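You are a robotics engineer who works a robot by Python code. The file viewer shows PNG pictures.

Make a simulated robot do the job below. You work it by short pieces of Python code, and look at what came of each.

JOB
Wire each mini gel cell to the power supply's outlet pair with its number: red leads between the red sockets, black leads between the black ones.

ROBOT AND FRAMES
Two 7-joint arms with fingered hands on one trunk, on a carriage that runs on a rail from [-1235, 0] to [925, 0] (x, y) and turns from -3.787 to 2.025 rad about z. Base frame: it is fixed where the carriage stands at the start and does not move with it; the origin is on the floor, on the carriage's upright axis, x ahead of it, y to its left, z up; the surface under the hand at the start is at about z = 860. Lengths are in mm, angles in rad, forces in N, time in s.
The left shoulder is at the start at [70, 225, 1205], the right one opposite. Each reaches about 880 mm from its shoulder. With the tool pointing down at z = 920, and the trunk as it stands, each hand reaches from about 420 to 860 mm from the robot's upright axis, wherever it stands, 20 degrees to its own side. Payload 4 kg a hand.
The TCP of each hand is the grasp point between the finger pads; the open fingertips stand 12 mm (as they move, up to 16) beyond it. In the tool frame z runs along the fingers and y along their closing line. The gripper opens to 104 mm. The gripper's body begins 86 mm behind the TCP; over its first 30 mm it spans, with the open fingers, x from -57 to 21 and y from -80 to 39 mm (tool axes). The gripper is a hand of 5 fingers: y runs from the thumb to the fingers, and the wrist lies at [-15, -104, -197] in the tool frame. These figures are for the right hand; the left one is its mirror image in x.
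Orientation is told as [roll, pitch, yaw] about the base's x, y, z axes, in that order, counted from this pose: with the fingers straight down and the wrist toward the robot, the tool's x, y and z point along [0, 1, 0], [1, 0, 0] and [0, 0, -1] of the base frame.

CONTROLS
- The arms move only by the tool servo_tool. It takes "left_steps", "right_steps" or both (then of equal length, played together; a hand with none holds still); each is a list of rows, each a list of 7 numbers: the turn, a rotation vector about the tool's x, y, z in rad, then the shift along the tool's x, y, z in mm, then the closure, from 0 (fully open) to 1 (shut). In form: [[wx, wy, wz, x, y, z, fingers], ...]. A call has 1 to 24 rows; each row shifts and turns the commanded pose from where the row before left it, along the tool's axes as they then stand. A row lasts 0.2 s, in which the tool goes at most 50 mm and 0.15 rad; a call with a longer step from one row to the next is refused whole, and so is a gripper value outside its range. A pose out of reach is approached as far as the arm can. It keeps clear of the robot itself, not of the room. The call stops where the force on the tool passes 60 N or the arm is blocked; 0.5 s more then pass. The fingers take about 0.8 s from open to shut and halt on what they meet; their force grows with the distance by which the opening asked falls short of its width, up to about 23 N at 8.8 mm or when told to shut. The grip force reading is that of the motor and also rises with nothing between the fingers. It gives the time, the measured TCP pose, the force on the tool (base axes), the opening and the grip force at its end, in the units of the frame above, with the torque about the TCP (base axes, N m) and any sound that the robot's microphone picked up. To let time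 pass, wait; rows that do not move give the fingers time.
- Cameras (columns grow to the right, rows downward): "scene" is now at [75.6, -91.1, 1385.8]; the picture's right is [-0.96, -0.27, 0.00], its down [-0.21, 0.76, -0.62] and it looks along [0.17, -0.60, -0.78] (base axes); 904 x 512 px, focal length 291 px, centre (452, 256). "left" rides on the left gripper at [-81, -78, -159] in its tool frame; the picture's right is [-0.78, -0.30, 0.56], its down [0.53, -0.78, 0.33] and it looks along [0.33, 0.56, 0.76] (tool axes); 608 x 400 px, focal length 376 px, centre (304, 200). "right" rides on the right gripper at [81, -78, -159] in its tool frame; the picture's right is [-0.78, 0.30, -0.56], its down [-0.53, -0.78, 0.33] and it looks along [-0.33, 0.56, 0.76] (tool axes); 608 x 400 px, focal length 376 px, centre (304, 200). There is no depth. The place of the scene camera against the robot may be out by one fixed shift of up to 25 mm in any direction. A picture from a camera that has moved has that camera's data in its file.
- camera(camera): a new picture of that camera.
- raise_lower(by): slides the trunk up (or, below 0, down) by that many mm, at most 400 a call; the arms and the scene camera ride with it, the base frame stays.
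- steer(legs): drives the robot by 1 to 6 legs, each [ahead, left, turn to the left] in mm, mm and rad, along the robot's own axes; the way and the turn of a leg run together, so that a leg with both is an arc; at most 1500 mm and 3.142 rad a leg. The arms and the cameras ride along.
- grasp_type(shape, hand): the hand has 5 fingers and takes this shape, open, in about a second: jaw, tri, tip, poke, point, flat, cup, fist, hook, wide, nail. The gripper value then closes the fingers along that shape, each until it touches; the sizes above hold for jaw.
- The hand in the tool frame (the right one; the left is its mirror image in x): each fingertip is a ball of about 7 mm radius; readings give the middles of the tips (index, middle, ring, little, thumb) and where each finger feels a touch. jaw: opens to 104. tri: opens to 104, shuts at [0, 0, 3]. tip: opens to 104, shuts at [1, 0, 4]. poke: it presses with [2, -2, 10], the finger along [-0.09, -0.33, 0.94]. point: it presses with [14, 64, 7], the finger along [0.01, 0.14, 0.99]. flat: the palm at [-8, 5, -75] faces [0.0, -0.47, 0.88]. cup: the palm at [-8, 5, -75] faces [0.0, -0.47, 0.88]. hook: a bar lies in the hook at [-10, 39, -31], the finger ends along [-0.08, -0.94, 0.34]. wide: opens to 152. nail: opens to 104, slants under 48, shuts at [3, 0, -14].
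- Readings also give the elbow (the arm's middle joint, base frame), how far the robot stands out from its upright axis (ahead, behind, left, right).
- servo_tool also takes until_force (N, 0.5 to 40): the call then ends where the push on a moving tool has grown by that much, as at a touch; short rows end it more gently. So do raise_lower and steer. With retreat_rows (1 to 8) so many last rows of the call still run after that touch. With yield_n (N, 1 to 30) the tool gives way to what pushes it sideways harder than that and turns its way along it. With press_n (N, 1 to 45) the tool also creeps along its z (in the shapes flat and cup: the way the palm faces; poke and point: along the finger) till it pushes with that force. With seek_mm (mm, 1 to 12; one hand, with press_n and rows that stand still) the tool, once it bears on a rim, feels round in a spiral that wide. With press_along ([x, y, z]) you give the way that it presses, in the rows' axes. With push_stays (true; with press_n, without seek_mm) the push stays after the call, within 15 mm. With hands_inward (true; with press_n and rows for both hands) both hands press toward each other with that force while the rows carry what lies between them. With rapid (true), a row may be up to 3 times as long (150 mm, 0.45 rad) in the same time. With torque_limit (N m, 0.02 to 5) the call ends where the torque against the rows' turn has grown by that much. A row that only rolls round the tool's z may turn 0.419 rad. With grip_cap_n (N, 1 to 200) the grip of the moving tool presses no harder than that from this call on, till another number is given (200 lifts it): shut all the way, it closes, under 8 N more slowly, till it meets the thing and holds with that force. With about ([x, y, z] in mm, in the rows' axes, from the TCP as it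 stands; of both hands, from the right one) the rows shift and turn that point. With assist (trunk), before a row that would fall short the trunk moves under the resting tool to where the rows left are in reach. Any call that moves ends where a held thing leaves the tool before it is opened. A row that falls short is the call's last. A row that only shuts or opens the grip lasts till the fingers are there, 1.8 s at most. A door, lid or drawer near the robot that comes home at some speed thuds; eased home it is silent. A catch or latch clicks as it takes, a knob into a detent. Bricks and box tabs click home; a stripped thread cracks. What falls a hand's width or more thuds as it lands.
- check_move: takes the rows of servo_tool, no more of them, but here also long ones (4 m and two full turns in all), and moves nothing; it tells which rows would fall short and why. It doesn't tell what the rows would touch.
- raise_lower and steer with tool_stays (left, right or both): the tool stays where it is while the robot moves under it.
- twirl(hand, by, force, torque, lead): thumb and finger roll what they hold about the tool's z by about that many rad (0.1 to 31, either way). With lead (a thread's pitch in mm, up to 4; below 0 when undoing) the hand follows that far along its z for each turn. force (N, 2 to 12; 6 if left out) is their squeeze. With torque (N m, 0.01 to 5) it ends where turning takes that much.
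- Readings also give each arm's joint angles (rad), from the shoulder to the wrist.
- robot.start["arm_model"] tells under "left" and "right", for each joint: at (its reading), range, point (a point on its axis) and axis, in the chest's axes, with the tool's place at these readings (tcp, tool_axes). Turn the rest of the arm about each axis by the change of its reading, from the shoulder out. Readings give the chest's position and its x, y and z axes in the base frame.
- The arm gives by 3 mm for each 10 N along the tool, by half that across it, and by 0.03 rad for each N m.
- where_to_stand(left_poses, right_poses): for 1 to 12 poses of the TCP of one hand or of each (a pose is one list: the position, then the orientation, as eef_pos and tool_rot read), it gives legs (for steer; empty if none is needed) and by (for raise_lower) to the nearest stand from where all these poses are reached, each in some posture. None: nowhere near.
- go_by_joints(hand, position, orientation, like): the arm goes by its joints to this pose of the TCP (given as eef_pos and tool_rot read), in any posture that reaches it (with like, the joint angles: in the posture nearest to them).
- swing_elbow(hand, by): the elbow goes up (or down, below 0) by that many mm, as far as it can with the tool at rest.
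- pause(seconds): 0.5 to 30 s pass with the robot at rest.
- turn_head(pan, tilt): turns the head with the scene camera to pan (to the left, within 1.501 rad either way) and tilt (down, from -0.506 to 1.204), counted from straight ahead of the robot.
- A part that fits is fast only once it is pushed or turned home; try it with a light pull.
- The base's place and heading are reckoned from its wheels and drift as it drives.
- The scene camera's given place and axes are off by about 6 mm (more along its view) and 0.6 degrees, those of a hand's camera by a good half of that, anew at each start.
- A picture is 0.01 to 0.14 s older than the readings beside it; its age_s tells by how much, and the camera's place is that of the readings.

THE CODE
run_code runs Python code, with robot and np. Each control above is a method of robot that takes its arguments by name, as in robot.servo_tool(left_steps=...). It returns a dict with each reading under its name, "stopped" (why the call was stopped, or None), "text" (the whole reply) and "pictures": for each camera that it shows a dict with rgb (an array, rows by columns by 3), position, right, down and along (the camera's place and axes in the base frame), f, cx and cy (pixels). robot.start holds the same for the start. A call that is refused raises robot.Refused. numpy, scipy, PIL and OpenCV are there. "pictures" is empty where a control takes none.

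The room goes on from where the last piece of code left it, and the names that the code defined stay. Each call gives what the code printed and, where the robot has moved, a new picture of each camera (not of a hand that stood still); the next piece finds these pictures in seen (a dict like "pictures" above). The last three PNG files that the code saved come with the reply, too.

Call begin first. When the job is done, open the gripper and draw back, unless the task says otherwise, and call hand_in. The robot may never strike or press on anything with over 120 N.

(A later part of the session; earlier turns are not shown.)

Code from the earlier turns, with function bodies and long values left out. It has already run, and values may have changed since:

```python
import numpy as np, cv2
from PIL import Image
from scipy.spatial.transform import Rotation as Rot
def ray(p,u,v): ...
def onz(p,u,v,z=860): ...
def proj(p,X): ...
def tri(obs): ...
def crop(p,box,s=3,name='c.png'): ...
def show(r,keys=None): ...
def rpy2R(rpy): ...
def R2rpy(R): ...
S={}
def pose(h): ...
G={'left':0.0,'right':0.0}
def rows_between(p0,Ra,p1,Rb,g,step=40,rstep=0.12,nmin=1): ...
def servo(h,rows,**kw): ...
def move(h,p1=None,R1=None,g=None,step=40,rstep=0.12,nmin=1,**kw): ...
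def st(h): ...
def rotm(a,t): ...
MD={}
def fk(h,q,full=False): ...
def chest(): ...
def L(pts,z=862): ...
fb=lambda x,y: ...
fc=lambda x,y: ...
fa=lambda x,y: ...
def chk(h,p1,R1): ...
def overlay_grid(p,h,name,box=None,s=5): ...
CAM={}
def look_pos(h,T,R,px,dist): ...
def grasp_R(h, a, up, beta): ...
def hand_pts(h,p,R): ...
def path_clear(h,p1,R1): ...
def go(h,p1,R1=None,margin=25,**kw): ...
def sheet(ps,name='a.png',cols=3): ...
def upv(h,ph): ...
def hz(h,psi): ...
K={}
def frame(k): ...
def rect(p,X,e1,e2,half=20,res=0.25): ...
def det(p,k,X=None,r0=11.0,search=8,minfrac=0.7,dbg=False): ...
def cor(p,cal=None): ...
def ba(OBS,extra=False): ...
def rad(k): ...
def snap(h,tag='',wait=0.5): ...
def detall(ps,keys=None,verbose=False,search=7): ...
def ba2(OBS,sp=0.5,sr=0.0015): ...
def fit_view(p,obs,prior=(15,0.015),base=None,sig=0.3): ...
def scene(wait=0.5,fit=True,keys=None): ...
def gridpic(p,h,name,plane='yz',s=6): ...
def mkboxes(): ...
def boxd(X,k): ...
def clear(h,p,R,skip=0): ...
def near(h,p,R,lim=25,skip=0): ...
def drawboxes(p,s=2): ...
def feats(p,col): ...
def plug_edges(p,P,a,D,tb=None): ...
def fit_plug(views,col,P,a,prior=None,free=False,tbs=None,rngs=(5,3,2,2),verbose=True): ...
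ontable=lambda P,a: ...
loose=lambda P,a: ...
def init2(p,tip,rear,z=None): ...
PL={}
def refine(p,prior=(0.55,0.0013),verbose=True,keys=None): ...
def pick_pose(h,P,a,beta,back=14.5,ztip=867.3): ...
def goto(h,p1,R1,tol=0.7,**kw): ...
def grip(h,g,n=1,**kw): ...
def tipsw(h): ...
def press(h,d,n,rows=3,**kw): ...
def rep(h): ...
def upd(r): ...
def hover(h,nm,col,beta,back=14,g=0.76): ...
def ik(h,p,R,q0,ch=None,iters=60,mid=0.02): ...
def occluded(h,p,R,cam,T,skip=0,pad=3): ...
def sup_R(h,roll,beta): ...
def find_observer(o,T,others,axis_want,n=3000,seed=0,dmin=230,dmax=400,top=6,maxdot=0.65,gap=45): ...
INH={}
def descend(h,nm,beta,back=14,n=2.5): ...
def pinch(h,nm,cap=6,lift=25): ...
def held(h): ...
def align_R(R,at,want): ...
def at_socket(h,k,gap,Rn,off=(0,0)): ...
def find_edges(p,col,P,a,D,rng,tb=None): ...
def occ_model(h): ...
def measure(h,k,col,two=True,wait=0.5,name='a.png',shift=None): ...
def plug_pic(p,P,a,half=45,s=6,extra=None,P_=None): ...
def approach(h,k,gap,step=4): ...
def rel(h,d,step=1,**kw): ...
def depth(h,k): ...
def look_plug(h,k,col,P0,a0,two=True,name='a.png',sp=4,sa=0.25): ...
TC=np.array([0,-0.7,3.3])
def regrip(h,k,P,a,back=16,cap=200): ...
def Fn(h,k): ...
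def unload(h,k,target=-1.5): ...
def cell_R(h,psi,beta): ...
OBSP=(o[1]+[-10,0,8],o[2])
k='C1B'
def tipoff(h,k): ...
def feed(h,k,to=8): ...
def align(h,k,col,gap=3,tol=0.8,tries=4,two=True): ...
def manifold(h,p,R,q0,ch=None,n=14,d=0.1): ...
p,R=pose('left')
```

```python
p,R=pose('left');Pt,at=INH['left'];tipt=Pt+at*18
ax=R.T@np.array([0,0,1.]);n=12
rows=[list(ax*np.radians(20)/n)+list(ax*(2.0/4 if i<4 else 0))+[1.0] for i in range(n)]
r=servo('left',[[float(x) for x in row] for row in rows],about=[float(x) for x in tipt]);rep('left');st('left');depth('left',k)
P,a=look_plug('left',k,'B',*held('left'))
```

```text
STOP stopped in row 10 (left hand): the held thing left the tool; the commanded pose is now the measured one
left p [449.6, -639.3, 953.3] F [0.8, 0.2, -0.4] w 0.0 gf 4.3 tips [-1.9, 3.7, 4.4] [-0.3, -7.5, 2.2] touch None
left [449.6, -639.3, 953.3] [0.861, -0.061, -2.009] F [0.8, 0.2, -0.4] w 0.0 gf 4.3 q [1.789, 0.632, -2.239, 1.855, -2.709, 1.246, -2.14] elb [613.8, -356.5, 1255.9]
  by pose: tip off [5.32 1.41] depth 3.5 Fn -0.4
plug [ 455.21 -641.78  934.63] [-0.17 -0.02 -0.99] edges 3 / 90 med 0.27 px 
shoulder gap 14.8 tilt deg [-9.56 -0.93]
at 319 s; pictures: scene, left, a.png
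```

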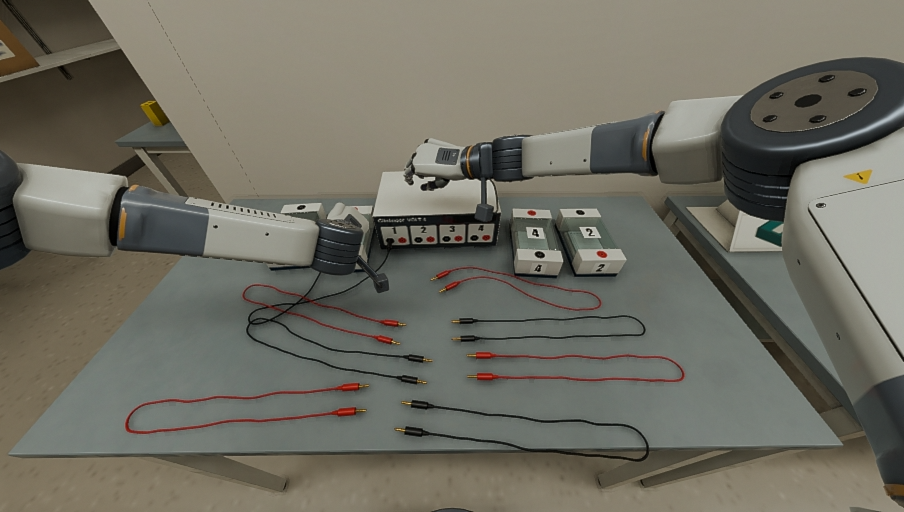

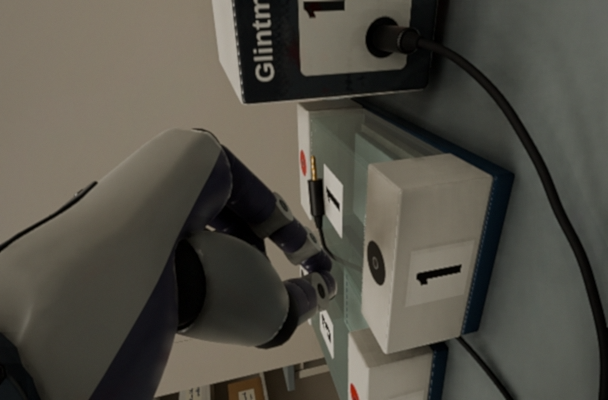

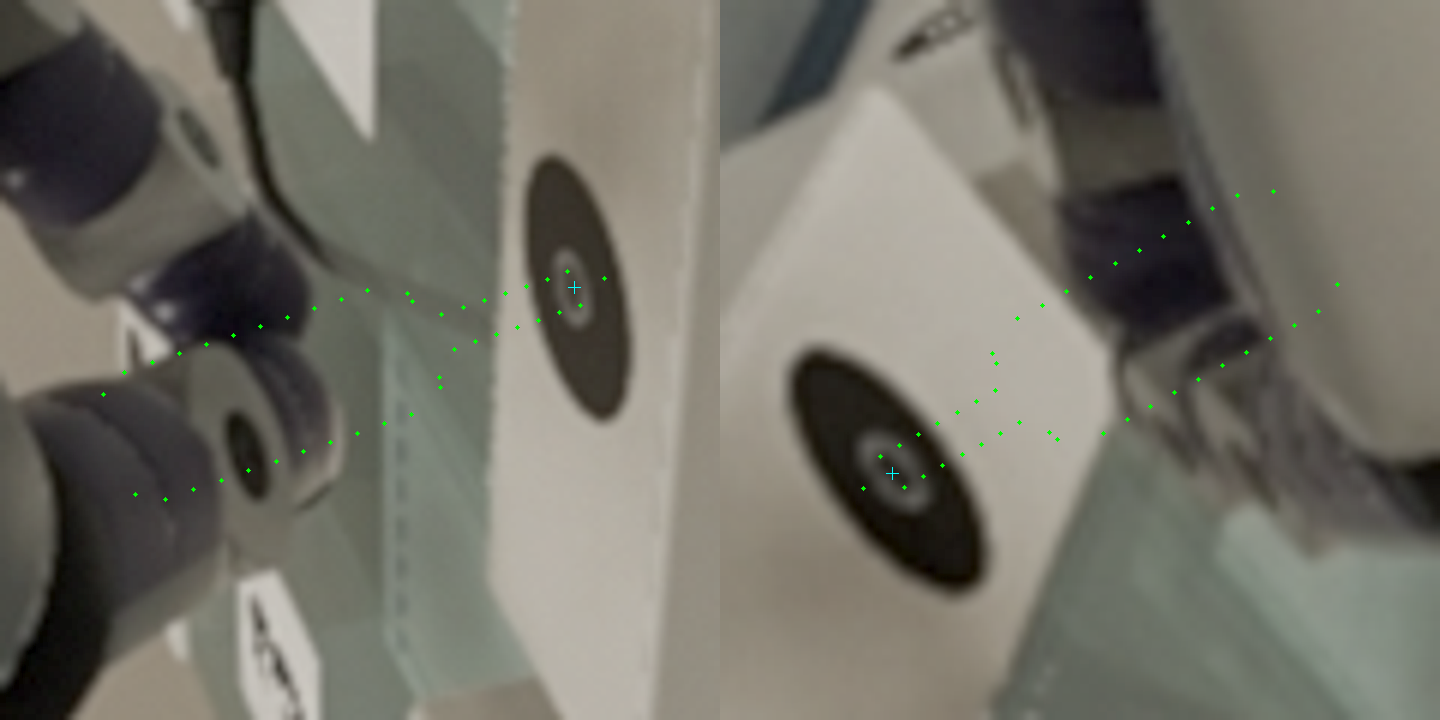

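```python
rel('left',[-10,25,50],step=12)
grip('left',0.76)
go('right',OBSP[0]+[-130,0,20],OBSP[1])
go('left',[490,-650,1020],grasp_R('left',[-0.8,-0.6,0],[0,0,1],np.radians(25)));st('left')
pl=refine(snap('left'))
ps=scene();crop(ps,(220,170,440,340),5,'b.png')
```

```text
left [487.5, -648.6, 1021.5] [-0.44, 0.001, -0.935] F [0.3, -0.2, -0.1] w 24.7 gf 0.1 q [1.735, 1.038, -1.822, 1.798, -2.19, 1.012, -1.361] elb [708.4, -262.3, 1233.9]
view 70 ['C1B', 'C1R', 'C3B'] d [ 0.05  0.78  0.39 -1.7  -0.81 -0.38] 0.07
scene fit 15 0.04 [-0.13  0.6  -0.95]
at 328 s; pictures: scene, right, left, b.png
```

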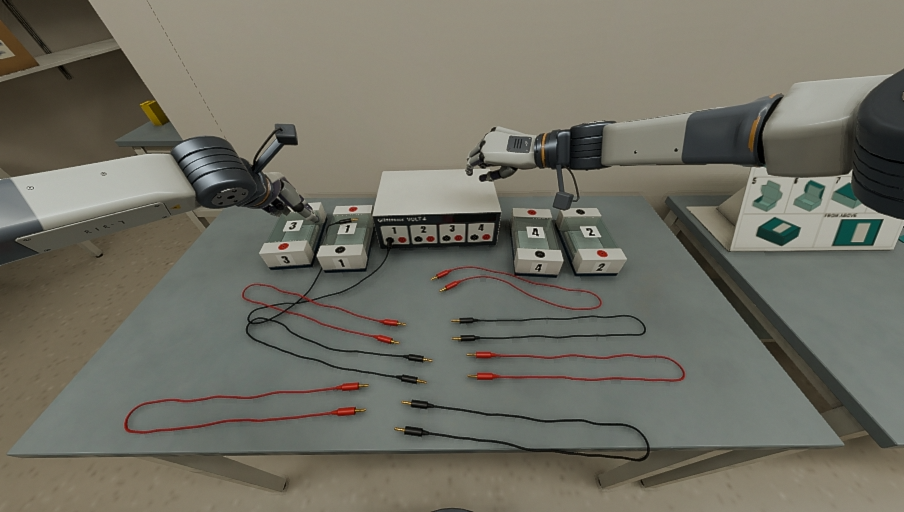

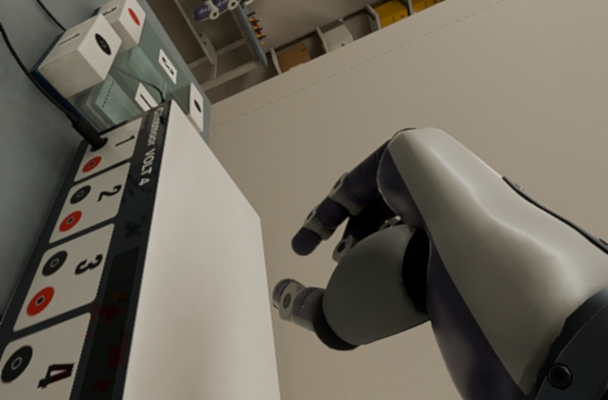

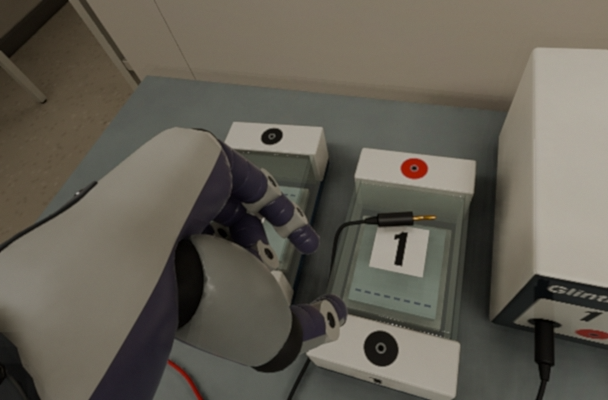

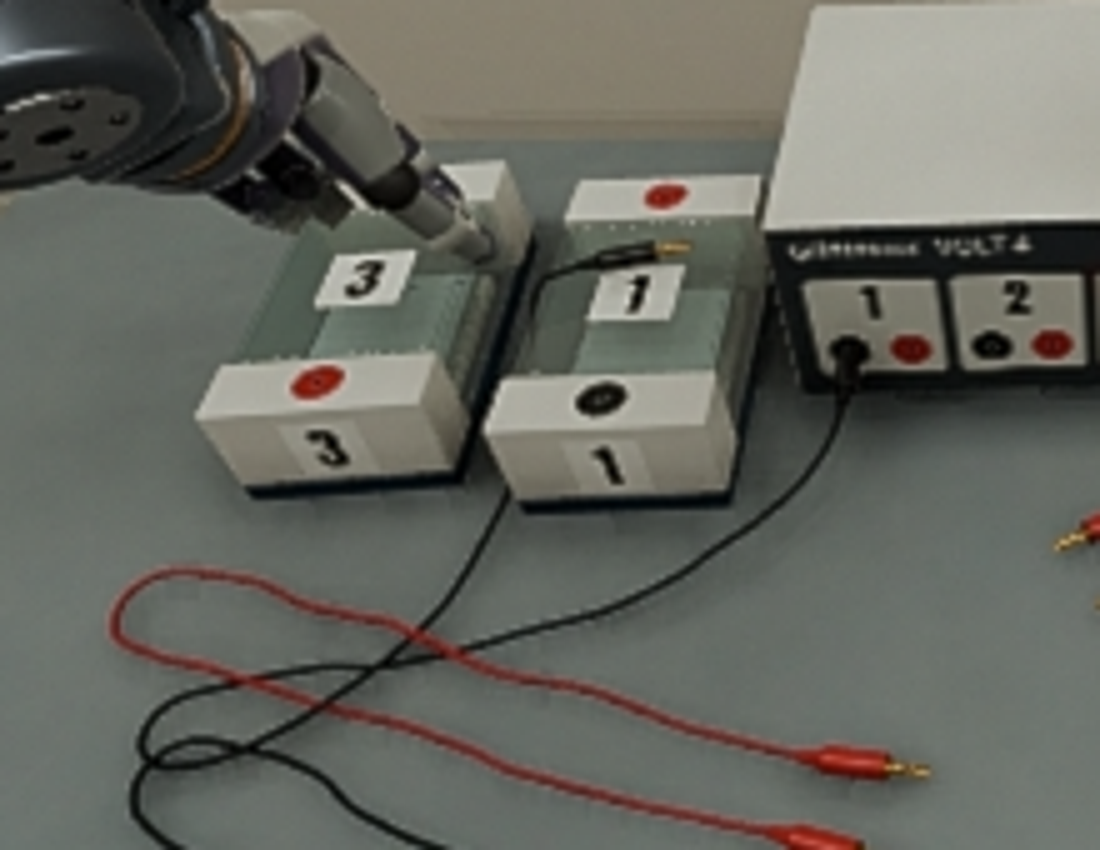

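```python
def chest_at(x,head=-np.pi/2,z=1205):
    return np.array([x,0,z]),Rot.from_rotvec([0,0,head]).as_matrix()
QS={'left':[np.array([1.75,0.7,-2.0,1.8,-2.4,1.1,-2.0]),np.array([1.5,0.5,-1.6,1.8,-2.0,1.3,-0.5])]}
QS['right']=QS['left']
def bestq(h,p,R,ch=None):
    best=(-1,None,None)
    for q0 in QS[h]:
        q,err,mar,pts=ik(h,p,R,q0,ch,iters=40,mid=0.03)
        if err<0.003 and mar>best[0]:best=(mar,q,pts)
        if best[0]>0.3:break
    return best
import time;t0=time.time()
for k in ['C1B','C1R','C3R','C3B']:
    print(k)
    for psi in (20,40,60,80):
        R=cell_R('left',psi,42);p=K[k]+[0,0,25]
        cl=min(v[0] for kk,v in clear('left',K[k]+[0,0,15],R,skip=3).items() if kk!='other')
        print('  psi',psi,'clear',cl,[[round(bestq('left',p,R,chest_at(x,z=z))[0],2) for x in (0,100,200,300,400)] for z in (1205,1305)])
print(time.time()-t0)
```

```text
C1B
  psi 20 clear 15 [[np.float64(0.13), np.float64(0.17), np.float64(0.28), np.float64(0.4), np.float64(0.42)], [-1, -1, np.float64(0.12), np.float64(0.28), np.float64(0.37)]]
  psi 40 clear 15 [[np.float64(0.16), np.float64(0.07), np.float64(0.08), np.float64(0.18), np.float64(0.31)], [-1, -1, -1, -1, np.float64(0.16)]]
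  psi 60 clear 14 [[-1, np.float64(0.08), np.float64(0.07), np.float64(0.05), np.float64(0.11)], [np.float64(0.01), -1, -1, -1, -1]]
  psi 80 clear 14 [[-1, np.float64(0.01), np.float64(0.1), np.float64(0.11), np.float64(0.08)], [-1, -1, -1, -1, -1]]
C1R
  psi 20 clear -9 [[np.float64(0.25), np.float64(0.41), np.float64(0.42), np.float64(0.44), np.float64(0.21)], [np.float64(0.4), np.float64(0.34), np.float64(0.38), np.float64(0.4), -1]]
  psi 40 clear -8 [[-1, np.float64(0.27), np.float64(0.37), np.float64(0.39), np.float64(0.41)], [np.float64(0.3), np.float64(0.15), np.float64(0.15), np.float64(0.25), np.float64(0.35)]]
  psi 60 clear 1 [[np.float64(0.03), np.float64(0.07), np.float64(0.22), np.float64(0.31), np.float64(0.32)], [np.float64(0.22), np.float64(0.2), np.float64(0.13), np.float64(0.1), np.float64(0.2)]]
  psi 80 clear 14 [[-1, np.float64(0.1), np.float64(0.11), np.float64(0.14), np.float64(0.14)], [-1, np.float64(0.16), np.float64(0.17), np.float64(0.18), np.float64(0.22)]]
C3R
  psi 20 clear 15 [[np.float64(0.22), np.float64(0.16), np.float64(0.16), np.float64(0.24), np.float64(0.36)], [-1, -1, -1, np.float64(0.09), np.float64(0.23)]]
  psi 40 clear 15 [[-1, np.float64(0.11), np.float64(0.11), np.float64(0.08), np.float64(0.15)], [np.float64(0.08), -1, -1, -1, -1]]
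  psi 60 clear 14 [[-1, -1, np.float64(0.07), np.float64(0.11), np.float64(0.06)], [np.float64(0.08), np.float64(0.04), -1, -1, -1]]
  psi 80 clear 14 [[-1, -1, -1, np.float64(0.1), np.float64(0.12)], [np.float64(0.06), -1, -1, -1, -1]]
C3B
  psi 20 clear 14 [[-1, np.float64(0.04), np.float64(0.3), np.float64(0.41), np.float64(0.44)], [-1, -1, np.float64(0.4), np.float64(0.4), np.float64(0.41)]]
  psi 40 clear 14 [[-1, -1, np.float64(0.18), np.float64(0.3), np.float64(0.38)], [-1, np.float64(0.07), np.float64(0.28), np.float64(0.19), np.float64(0.25)]]
  psi 60 clear 14 [[-1, np.float64(0.06), np.float64(0.02), np.float64(0.1), np.float64(0.24)], [-1, -1, np.float64(0.25), np.float64(0.21), np.float64(0.16)]]
  psi 80 clear 14 [[-1, -1, np.float64(0.11), np.float64(0.09), np.float64(0.11)], [-1, -1, -1, np.float64(0.17), np.float64(0.19)]]
3.642881393432617
at 328 s; pictures: none, as the robot has not moved
```

```python
def scan(h,poses,xs,heads=(0,),zs=(1205,1105,1030)):
    for z in zs:
        for dh in heads:
            print('   z',z,'dh',dh,[' '.join('%5.2f'%bestq(h,p,R,chest_at(x,-np.pi/2+dh,z))[0] for p,R in poses) for x in xs])
for k,psi in [('C1B',25),('C1R',80)]:
    print(k,psi);scan('left',[(K[k]+[0,0,25],cell_R('left',psi,42))],(200,300,400,500,600),heads=(0,-0.4))
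for psi in (65,70,75,80,90):print(psi,near('left',K['C1R']+[0,0,15],cell_R('left',psi,42),lim=40,skip=3))
```

```text
C1B 25
   z 1205 dh 0 [' 0.22', ' 0.35', ' 0.42', ' 0.22', '-1.00']
   z 1205 dh -0.4 [' 0.04', ' 0.19', ' 0.37', ' 0.38', ' 0.43']
   z 1105 dh 0 [' 0.42', ' 0.47', ' 0.49', ' 0.26', '-1.00']
   z 1105 dh -0.4 [' 0.27', ' 0.38', ' 0.39', ' 0.40', ' 0.42']
   z 1030 dh 0 [' 0.45', ' 0.52', ' 0.55', ' 0.27', '-1.00']
   z 1030 dh -0.4 [' 0.26', ' 0.37', ' 0.36', ' 0.39', ' 0.40']
C1R 80
   z 1205 dh 0 [' 0.11', ' 0.14', ' 0.14', '-1.00', '-1.00']
   z 1205 dh -0.4 ['-1.00', ' 0.08', ' 0.16', ' 0.25', ' 0.32']
   z 1105 dh 0 ['-1.00', '-1.00', '-1.00', '-1.00', '-1.00']
   z 1105 dh -0.4 ['-1.00', '-1.00', '-1.00', ' 0.12', ' 0.12']
   z 1030 dh 0 ['-1.00', '-1.00', '-1.00', '-1.00', '-1.00']
   z 1030 dh -0.4 ['-1.00', '-1.00', '-1.00', '-1.00', '-1.00']
65 {'c1': (14, 7), 'supply': (5, 6)}
70 {'c1': (14, 7), 'supply': (9, 6)}
75 {'c1': (14, 7), 'supply': (14, 6)}
80 {'c1': (14, 7), 'supply': (19, 6)}
90 {'c1': (14, 7), 'supply': (30, 6)}
at 328 s; pictures: none, as the robot has not moved
```

```python
def cellpose(h,k,psi,beta,gap,back=15,out=0):
    R=cell_R(h,psi,beta);return K[k]+[0,0,gap+back]+hz(h,psi)*out-R@TC,R
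for psi in (0,15,30,45,60,70):
    print(psi,[(b,g,clear('left',*cellpose('left','C1R',psi,b,g,out=o),skip=2)['supply']) for b,g,o in [(42,12,4),(45,12,4),(42,-2,0),(50,-2,0),(55,-2,0),(60,-2,0)]])
P,a=init2(pl,(436,218),(378,219),z=925)
P,a=fit_plug([pl,ps],'B',P,a,lambda P,a:np.array([(P[2]-925)/3,a[2]/0.1]),rngs=(3,2,2))
sheet([plug_pic(pl,P,a),plug_pic(ps,P,a,half=15,s=18)],cols=2)
```

```text
0 [(42, 12, (-1, 30)), (45, 12, (9, 30)), (42, -2, (-15, 30)), (50, -2, (5, 6)), (55, -2, (12, 6)), (60, -2, (20, 6))]
15 [(42, 12, (2, 5)), (45, 12, (5, 5)), (42, -2, (-8, 6)), (50, -2, (2, 6)), (55, -2, (8, 6)), (60, -2, (15, 6))]
30 [(42, 12, (-1, 5)), (45, 12, (2, 5)), (42, -2, (-8, 6)), (50, -2, (1, 6)), (55, -2, (7, 6)), (60, -2, (12, 5))]
45 [(42, 12, (1, 5)), (45, 12, (3, 5)), (42, -2, (-8, 6)), (50, -2, (2, 6)), (55, -2, (8, 6)), (60, -2, (11, 5))]
60 [(42, 12, (6, 5)), (45, 12, (8, 5)), (42, -2, (-1, 6)), (50, -2, (7, 6)), (55, -2, (12, 5)), (60, -2, (14, 5))]
70 [(42, 12, (13, 5)), (45, 12, (14, 5)), (42, -2, (7, 6)), (50, -2, (13, 6)), (55, -2, (16, 5)), (60, -2, (18, 5))]
plug [ 450.64 -744.89  924.18] [-0.96 -0.29  0.  ] edges 86 / 86 med 0.08 px
at 328 s; pictures: a.png
```

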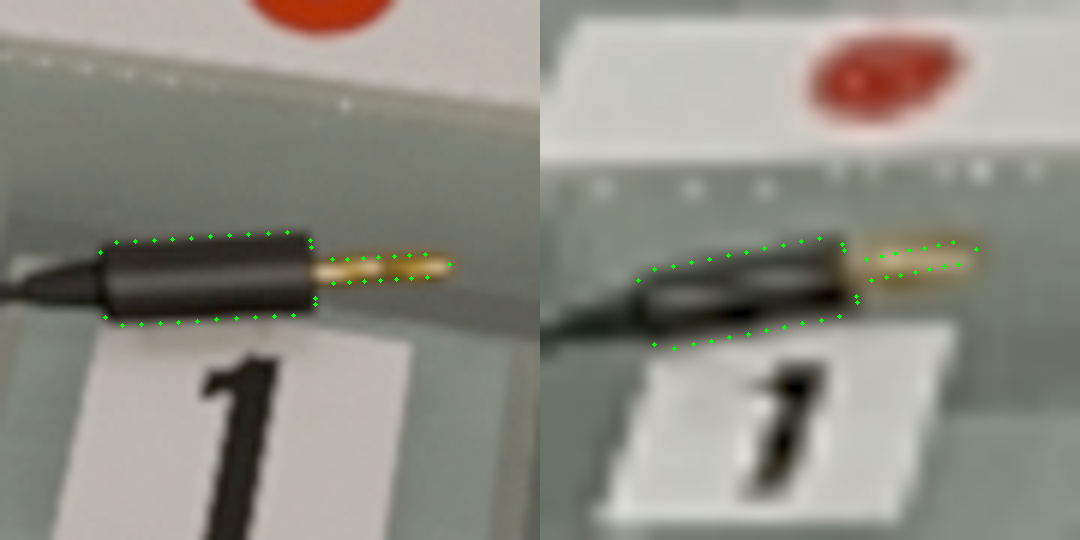

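```python
PL['b']=(P,a)
r=upd(robot.raise_lower(by=-80,tool_stays='both'));print(r['stopped'],S['chest position']);st('left');st('right')
def hover(h,nm,col,beta,back=15,g=0.76,z0=None,up=60):
    z0=PL[nm][0][2] if z0 is None else z0
    p1,R1=pick_pose(h,*PL[nm],beta,back=back,ztip=z0+4.2);print('clear',near(h,p1,R1,skip=2))
    if abs(G[h]-g)>0.01:grip(h,g)
    if go(h,p1+[0,0,up],R1,margin=5) is None:return None
    if goto(h,p1+[0,0,22],R1,margin=3,step=15) is None:return None
    pl=refine(snap(h));pl['occ']=occ_model(h)
    PL[nm]=fit_plug([pl],col,*PL[nm],lambda P,a:np.array([(P[2]-z0)/0.1,a[2]/0.01]),rngs=(5,3,2,2))
    Image.fromarray(plug_pic(pl,*PL[nm],extra=tipsw(h),half=70,s=5)).save('h.png')
    return pl
def descend(h,nm,beta,back=15,n=2.5):
    p1,R1=pick_pose(h,*PL[nm],beta,back=back,ztip=PL[nm][0][2]+4.2)
    goto(h,p1+[0,0,2.5],R1,margin=-1,step=6,tol=0.5)
    press(h,[0,0,-1],n,rows=7);rep(h);print('want',p1)
def margin(h):
    q=np.array(S[h+'_joint angles']);lo,hi=MD[h]['rng'].T;m=np.minimum(q-lo,hi-q);return round(m.min(),2),int(m.argmin())+1,q[5]
pl=hover('left','b','B',42);st('left');print(margin('left'))
k='C1B';Rc1=cell_R('left',22,42);pw=K[k]+[0,0,38]
print(bestq('left',pw,Rc1)[:2])
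vown=Rc1@CAM['left'][0];vown[2]=0;vown/=np.linalg.norm(vown);print(vown)
obs=find_observer('right',K[k]+[0,0,8],[(pw,Rc1),pose('left'),(pw+[0,0,40],Rc1)],vown,n=6000,dmax=460)
for o in obs:print(round(o[0]),o[1],R2rpy(o[2]),o[3],o[4],o[5],round(o[6],2),chk('right',o[1],o[2])[:50],path_clear('right',o[1],o[2]))
```

```text
None [201.9, -0.9, 1128.4]
left [487.1, -648.1, 1021.7] [-0.434, 0.0, -0.935] F [-0.1, -0.2, -0.3] w 24.7 gf 0.1 q [1.871, 1.031, -1.766, 1.78, -2.03, 1.133, -1.48] elb [704.1, -260.5, 1179.3]
right [142.7, -712.6, 1071.1] [-0.571, -0.5, 0.03] F [0.2, 0.4, 1.1] w 16.8 gf 0.0 q [2.103, 0.431, -2.447, 1.255, -2.466, -0.637, -2.295] elb [-156.4, -345.9, 1274.5]
clear {'c1': (11, 7), 'c3': (13, 21)}
view 72 ['C1R'] d [-1.06 -0.52  0.06  0.68 -1.18  0.02] 0.03
plug [ 451.23 -744.47  924.18] [-0.96 -0.3  -0.  ] edges 28 / 43 med 0.26 px 
left [467.1, -740.6, 953.0] [-0.733, 0.0, -1.268] F [0.5, 0.4, 0.2] w 24.7 gf 0.0 q [1.541, 0.915, -1.642, 1.312, -1.541, 0.539, -2.19] elb [679.5, -298.7, 1122.0]
(np.float64(0.81), 7, np.float64(0.539))
(np.float64(0.4149119474414378), array([ 1.92,  0.67, -2.1 ,  1.86, -2.45,  1.31, -2.37]))
[-0.69  0.72  0.  ]
[6000 4502 1104  188  188    0]
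458 [ 306.65 -733.51 1092.53] [-0.52 -0.5   0.32] [ 0.82 -0.04 -0.57] [ 69.74 153.82] [ 1.8  -0.1  -2.37  0.35 -2.64 -1.14 -1.93] 0.19 every row is in reach
right fingertips at the last (77, 'supply', 1, np.float64(0.0))
461 [ 309.33 -699.07 1056.17] [ 0.3  -0.64 -0.44] [ 0.78 -0.12 -0.62] [125.54 271.07] [ 1.86  0.05 -2.35  0.78 -2.48 -0.85 -1.45] 0.21 every row is in reach
right fingertips at the last (64, 'supply', 1, np.float64(0.92))
471 [ 291.54 -720.15 1068.12] [ 0.1  -0.65 -0.35] [ 0.79 -0.1  -0.6 ] [ 71.46 238.41] [ 1.89  0.07 -2.36  0.77 -2.5  -0.81 -1.57] 0.21 every row is in reach
right fingertips at the last (75, 'supply', 1, np.float64(0.71))
483 [ 249.   -581.12  999.02] [ 0.82  0.48 -1.98] [ 0.7  -0.21 -0.68] [ 90.36 253.89] [ 1.88  0.48 -1.87  1.79 -1.8   0.79 -0.82] 0.69 every row is in reach
right fingertips at the last (65, 'supply', 1, np.float64(0.21))
484 [ 327.83 -684.94 1112.92] [-0.43 -0.55  0.22] [ 0.75 -0.18 -0.64] [ 73.56 239.54] [ 2.01  0.04 -2.34  0.86 -2.55 -0.86 -1.95] 0.23 every row is in reach
right fingertips at the last (77, 'supply', 1, np.float64(0.0))
486 [ 295.75 -718.16 1098.16] [-0.43 -0.53  0.2 ] [ 0.8  -0.09 -0.59] [ 75.13 178.43] [ 1.93  0.02 -2.37  0.67 -2.6  -0.97 -1.9 ] 0.2 every row is in reach
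right fingertips at the last (77, 'supply', 1, np.float64(0.0))
at 333 s; pictures: scene, left, h.png
```

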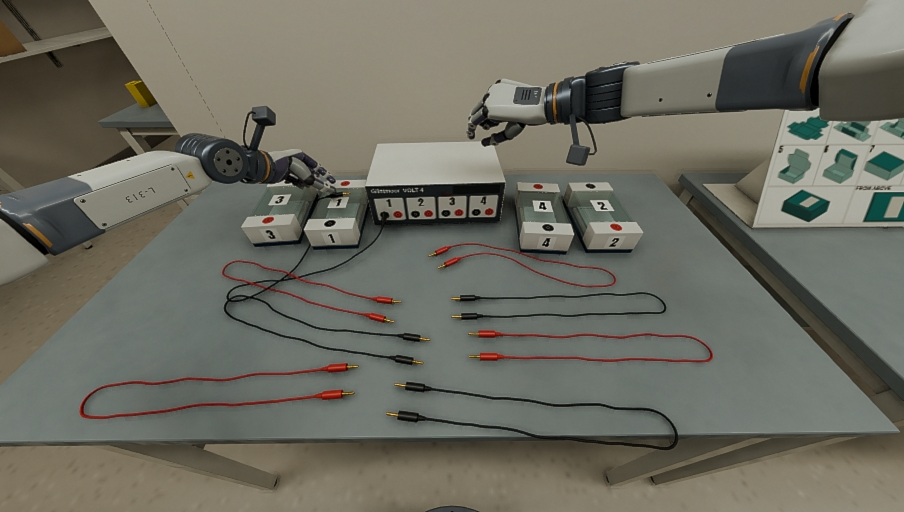

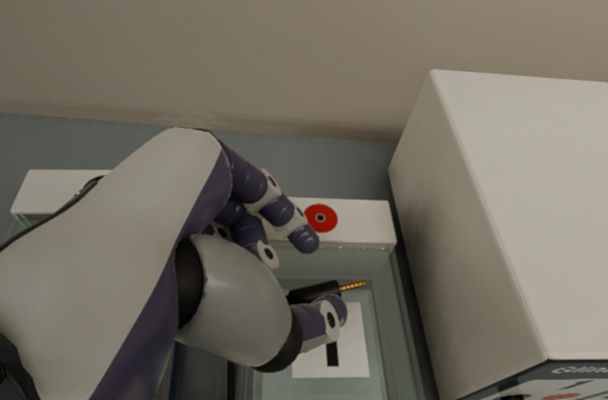

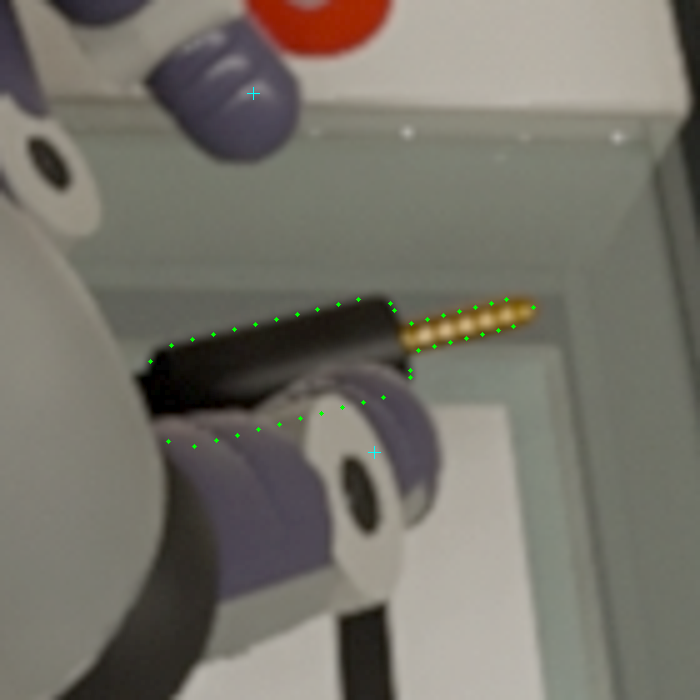

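```python
o=obs[1];OBSP=(o[1]+[-15,0,10],o[2]);go('right',*OBSP);st('right')
descend('left','b',42)
pinch('left','b',lift=30)
def to_cell(h,k,col,psi,beta=42,via=None):
    p1,R1=at_socket(h,k,35,cell_R(h,psi,beta))
    p,R=pose(h)
    if p[2]<985:rel(h,[0,0,985-p[2]],step=14)
    for v in (via or []):
        r=go(h,v[0],R1 if v[1] is None else v[1],margin=10,step=15,rstep=0.08)
        if r is None or r['stopped']:return False
    r=go(h,p1,R1,margin=8,step=15,rstep=0.08);rep(h)
    if r is None or r['stopped']:return False
    p1,R1=at_socket(h,k,12,R1);r=go(h,p1,R1,margin=3,step=8)
    if r is None or r['stopped']:return False
    measure(h,k,col);st(h);print('margin',margin(h));return True
to_cell('left','C1B','B',22)
```

```text
right [294.2, -698.4, 1067.1] [0.297, -0.637, -0.439] F [0.0, 0.9, 0.6] w 16.8 gf 0.1 q [1.88, 0.087, -2.346, 0.798, -2.505, -0.873, -1.443] elb [-40.9, -396.2, 1220.9]
left p [468.9, -738.7, 929.9] F [0.1, 0.7, 2.9] w 25.0 gf 0.0 tips [-0.8, 19.7, 3.4] [-0.8, -20.3, 2.6] touch [None, None, None, None, [5.0, -21.3, 11.3]]
want [ 467.67 -739.38  930.83]
left p [467.2, -738.5, 928.7] F [0.0, 0.6, 2.4] w 7.2 gf 6.2 tips [-1.1, 9.3, 4.2] [-0.7, -11.5, 2.3] touch [[-0.4, 4.3, 5.8], None, None, None, [1.0, -8.0, 6.8]]
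in hand [-9.64 -1.85 14.74] [-0.74  0.    0.67]
left p [468.9, -739.2, 958.4] F [0.4, 0.6, 0.0] w 5.9 gf 2.5 tips [-1.1, 9.3, 4.2] [-1.8, -12.8, 3.1] touch [[-0.1, 4.0, 4.7], None, None, None, [0.0, -7.0, 4.9]]
left p [449.0, -642.1, 990.9] F [-0.8, 0.2, -0.3] w 8.3 gf 3.3 tips [-1.1, 9.3, 4.2] [-0.5, -12.0, 2.3] touch [[-0.6, 5.0, 5.2], None, None, None, [0.5, -7.0, 3.5]]
plug [ 451.31 -642.91  947.14] [ 0.02 -0.01 -1.  ] edges 52 / 90 med 0.14 px 
in hand [-11.31  -0.67  15.14] [-0.73  0.01  0.69] | tip off [-1.05 -1.08] gap 9.4 tilt deg [ 0.86 -0.79]
left [447.7, -642.3, 965.7] [0.832, 0.006, -1.953] F [-0.1, 0.5, -0.1] w 7.8 gf 3.8 q [1.902, 0.665, -2.065, 1.85, -2.433, 1.33, -2.396] elb [619.8, -339.7, 1212.3]
margin (np.float64(0.43), 5, np.float64(1.33))
at 350 s; pictures: scene, right, left, a.png
```

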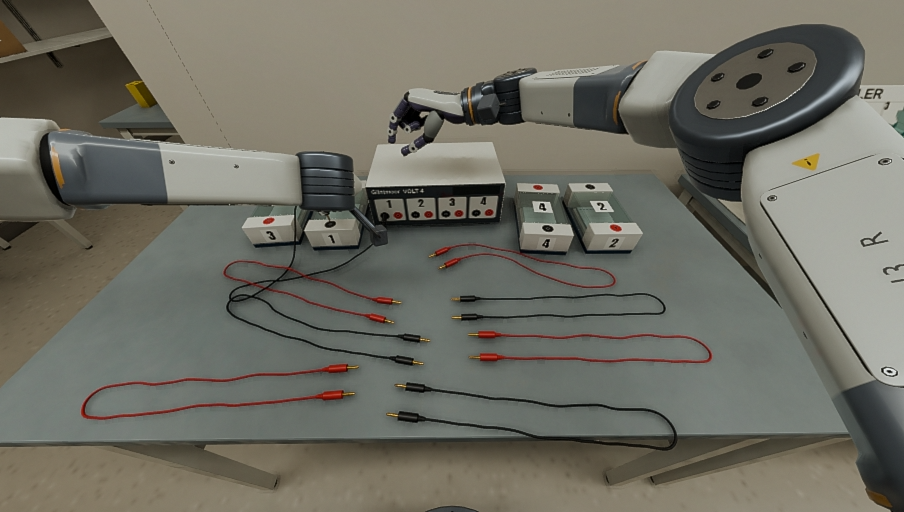

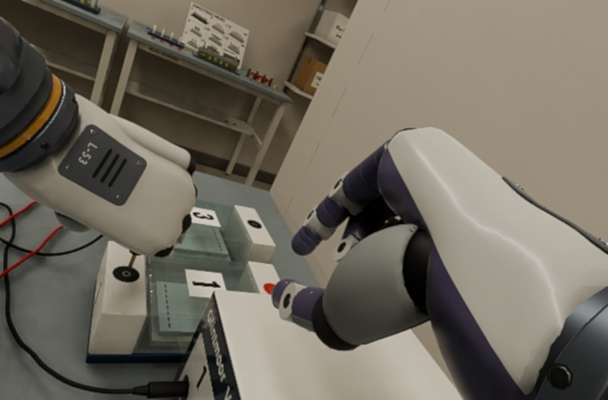

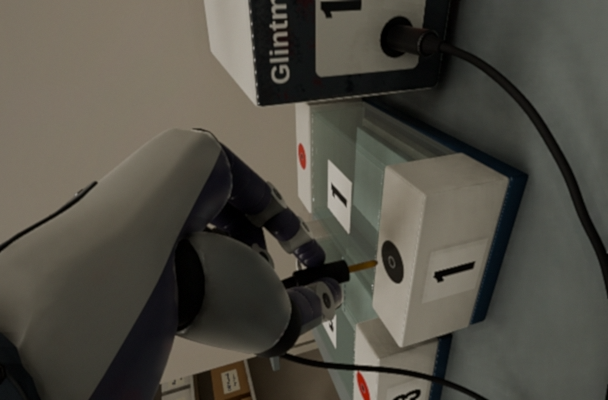

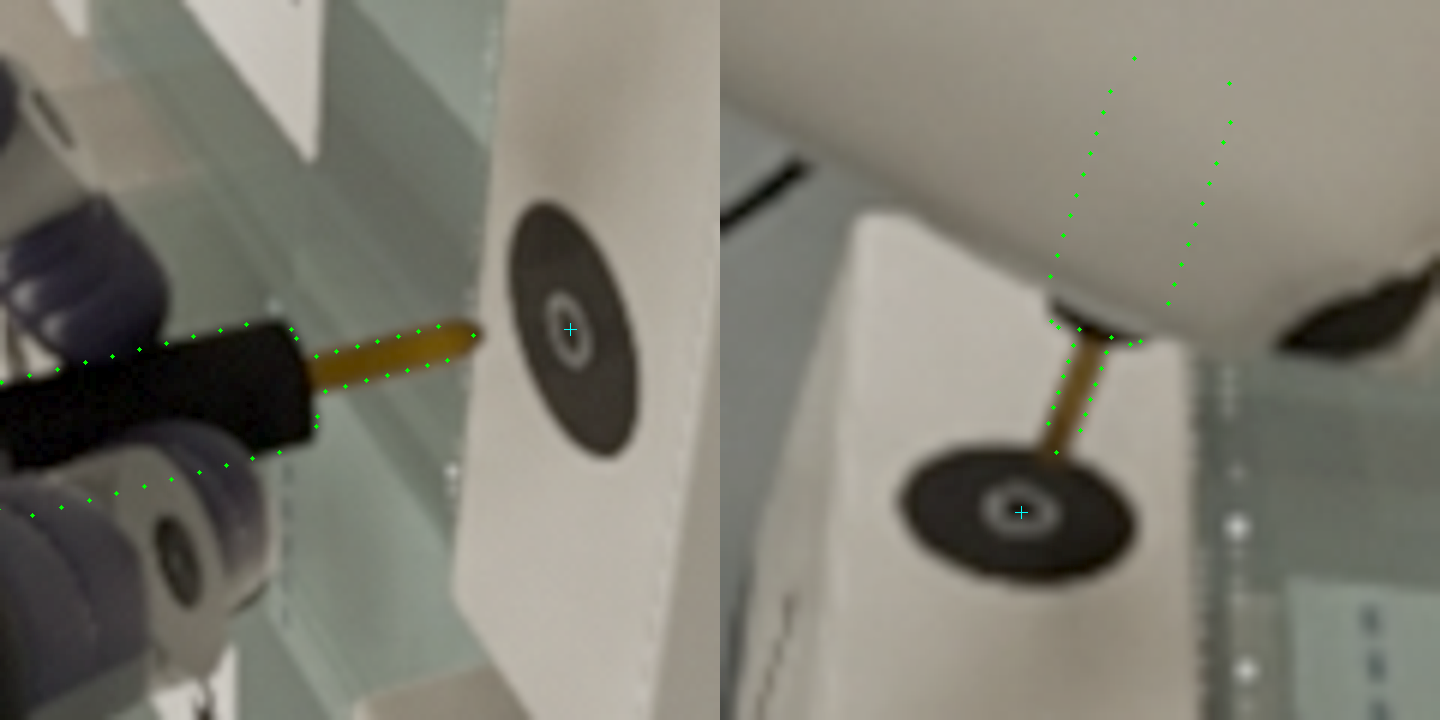

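```python
k='C1B'
if align('left',k,'B'):
    feed('left',k)
    P,a=look_plug('left',k,'B',*held('left'),name='b.png')
st('left')
```

```text
plug [ 452.52 -642.27  940.48] [-0.02  0.03 -1.  ] edges 38 / 90 med 0.13 px 
in hand [-10.63  -1.73  16.15] [-0.76 -0.01  0.65] | tip off [-0.51  0.33] gap 2.7 tilt deg [-1.26  1.66]
STOP stopped in row 11 (left hand): the force on the tool changed by as much as was asked; the commanded pose now lies on the row's line, as far along as the tool got
left p [448.7, -642.7, 951.4] F [0.1, -0.9, 1.3] w 5.5 gf 4.1 tips [-1.1, 9.3, 4.2] [-1.7, -12.2, 3.3] touch [[-1.2, 5.0, 5.4], None, None, None, [-1.4, -5.9, 4.6]]
  by pose: tip off [ 0.79 -0.17] depth 5.1 Fn 1.3
plug [ 453.35 -642.08  933.18] [-0.05  0.01 -1.  ] edges 22 / 90 med 0.06 px 
shoulder gap 13.4 tilt deg [-2.77  0.6 ]
left [448.8, -642.8, 951.2] [0.832, 0.006, -1.953] F [-0.4, -0.9, 1.4] w 5.5 gf 3.2 q [1.878, 0.668, -2.077, 1.854, -2.463, 1.323, -2.374] elb [622.8, -337.4, 1204.9]
at 355 s; pictures: scene, left, a.png, b.png
```

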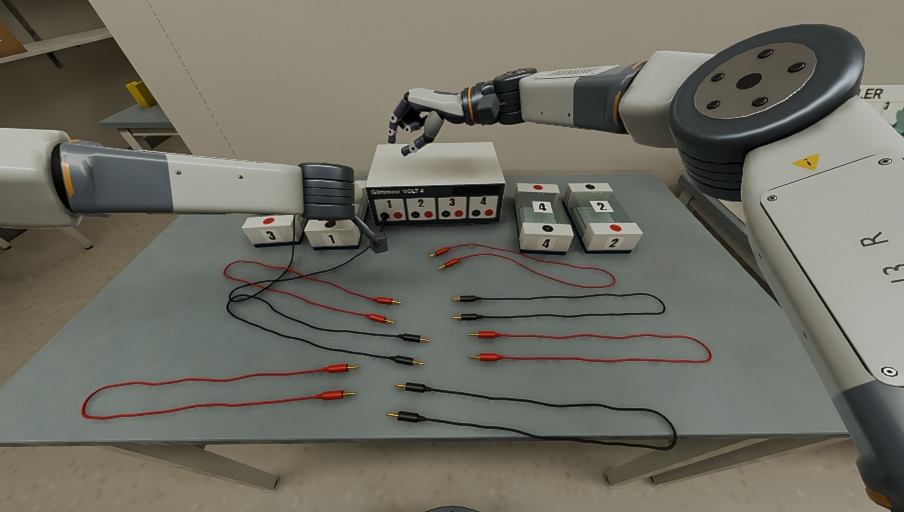

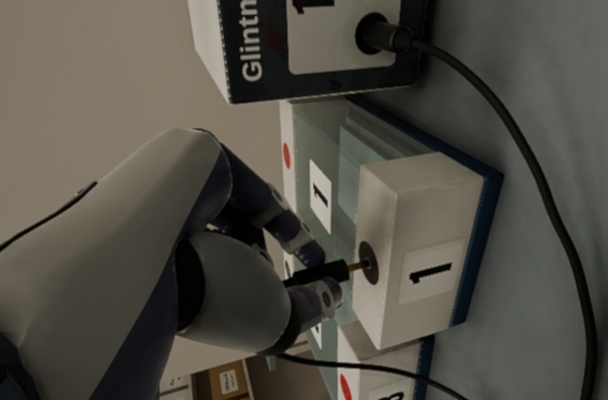

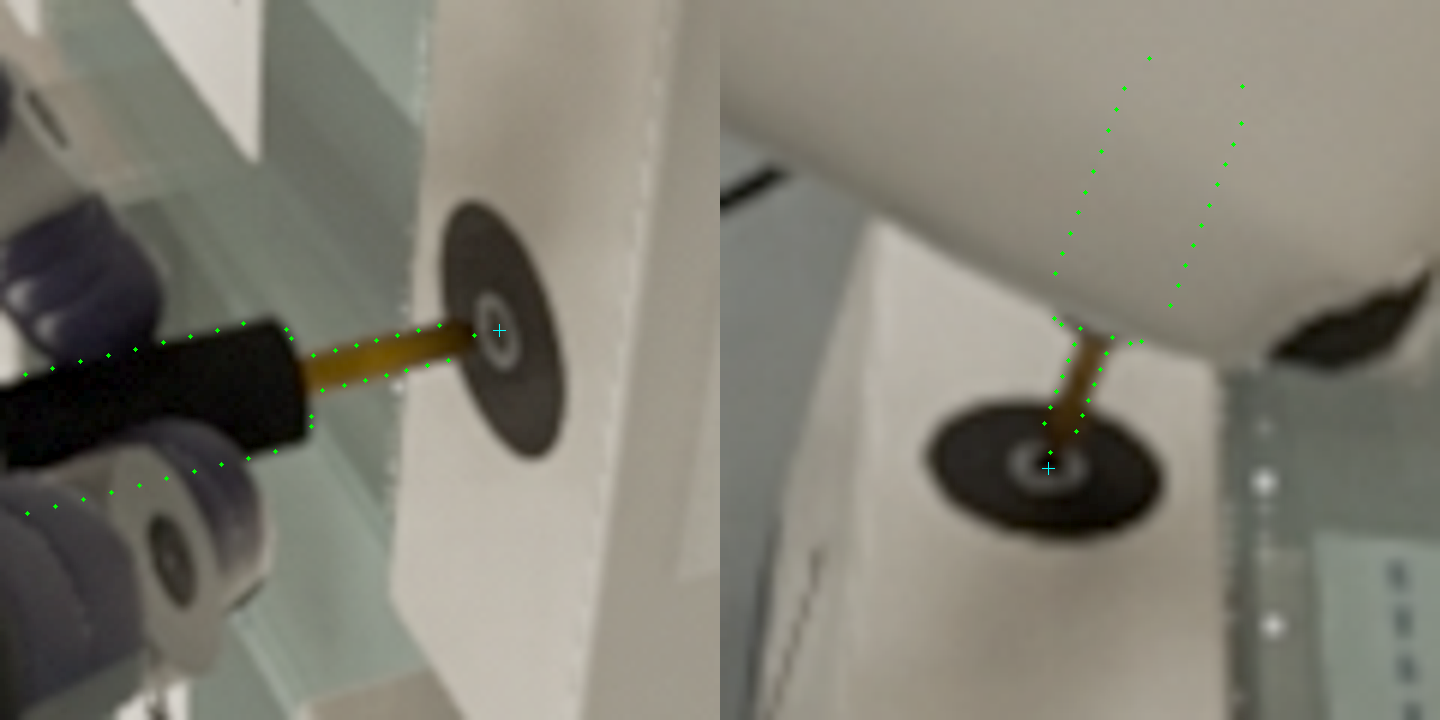

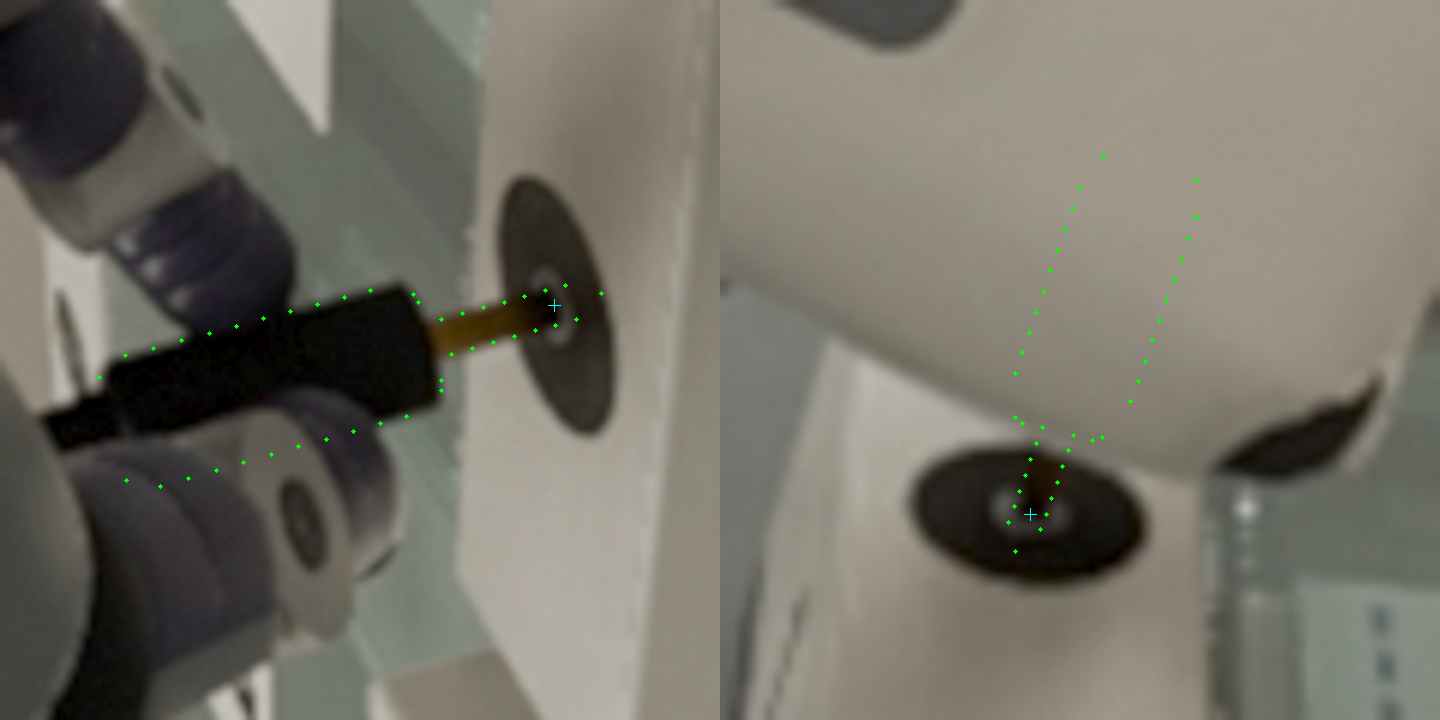

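```python
def outdir(h):
    p,R=pose(h);Pt,at=INH[h];v=np.array([0,0,1.]);v=v-at*(v@at);v[1]=0;return R@v/np.linalg.norm(v)
p,R=pose('left');INH['left']=(R.T@(P-p),R.T@a)
r=rel('left',np.array([0,0,-4.])+outdir('left')*1.0,step=0.7,until_force=4);rep('left');depth('left',k)
P,a=look_plug('left',k,'B',*held('left'),name='b.png');rep('left')
```

```text
left p [448.5, -643.6, 949.6] F [-0.7, 0.6, 5.5] w 6.4 gf 6.0 tips [-1.4, 8.6, 3.9] [-1.2, -12.6, 2.8] touch [[0.1, 3.5, 4.3], None, None, None, [0.4, -5.2, 4.3]]
  by pose: tip off [-0.36 -0.77] depth 6.2 Fn 5.5
plug [ 453.91 -642.94  931.77] [-0.1   0.08 -0.99] edges 19 / 90 med 0.1 px 
shoulder gap 12.0 tilt deg [-5.8   4.57]
left p [448.5, -643.6, 949.5] F [-1.2, 0.6, 5.6] w 6.5 gf 6.9 tips [-1.4, 8.6, 3.9] [-1.2, -12.6, 2.8] touch [[-0.1, 4.7, 4.4], None, None, None, [0.5, -6.8, 4.4]]
at 358 s; pictures: scene, b.png
```

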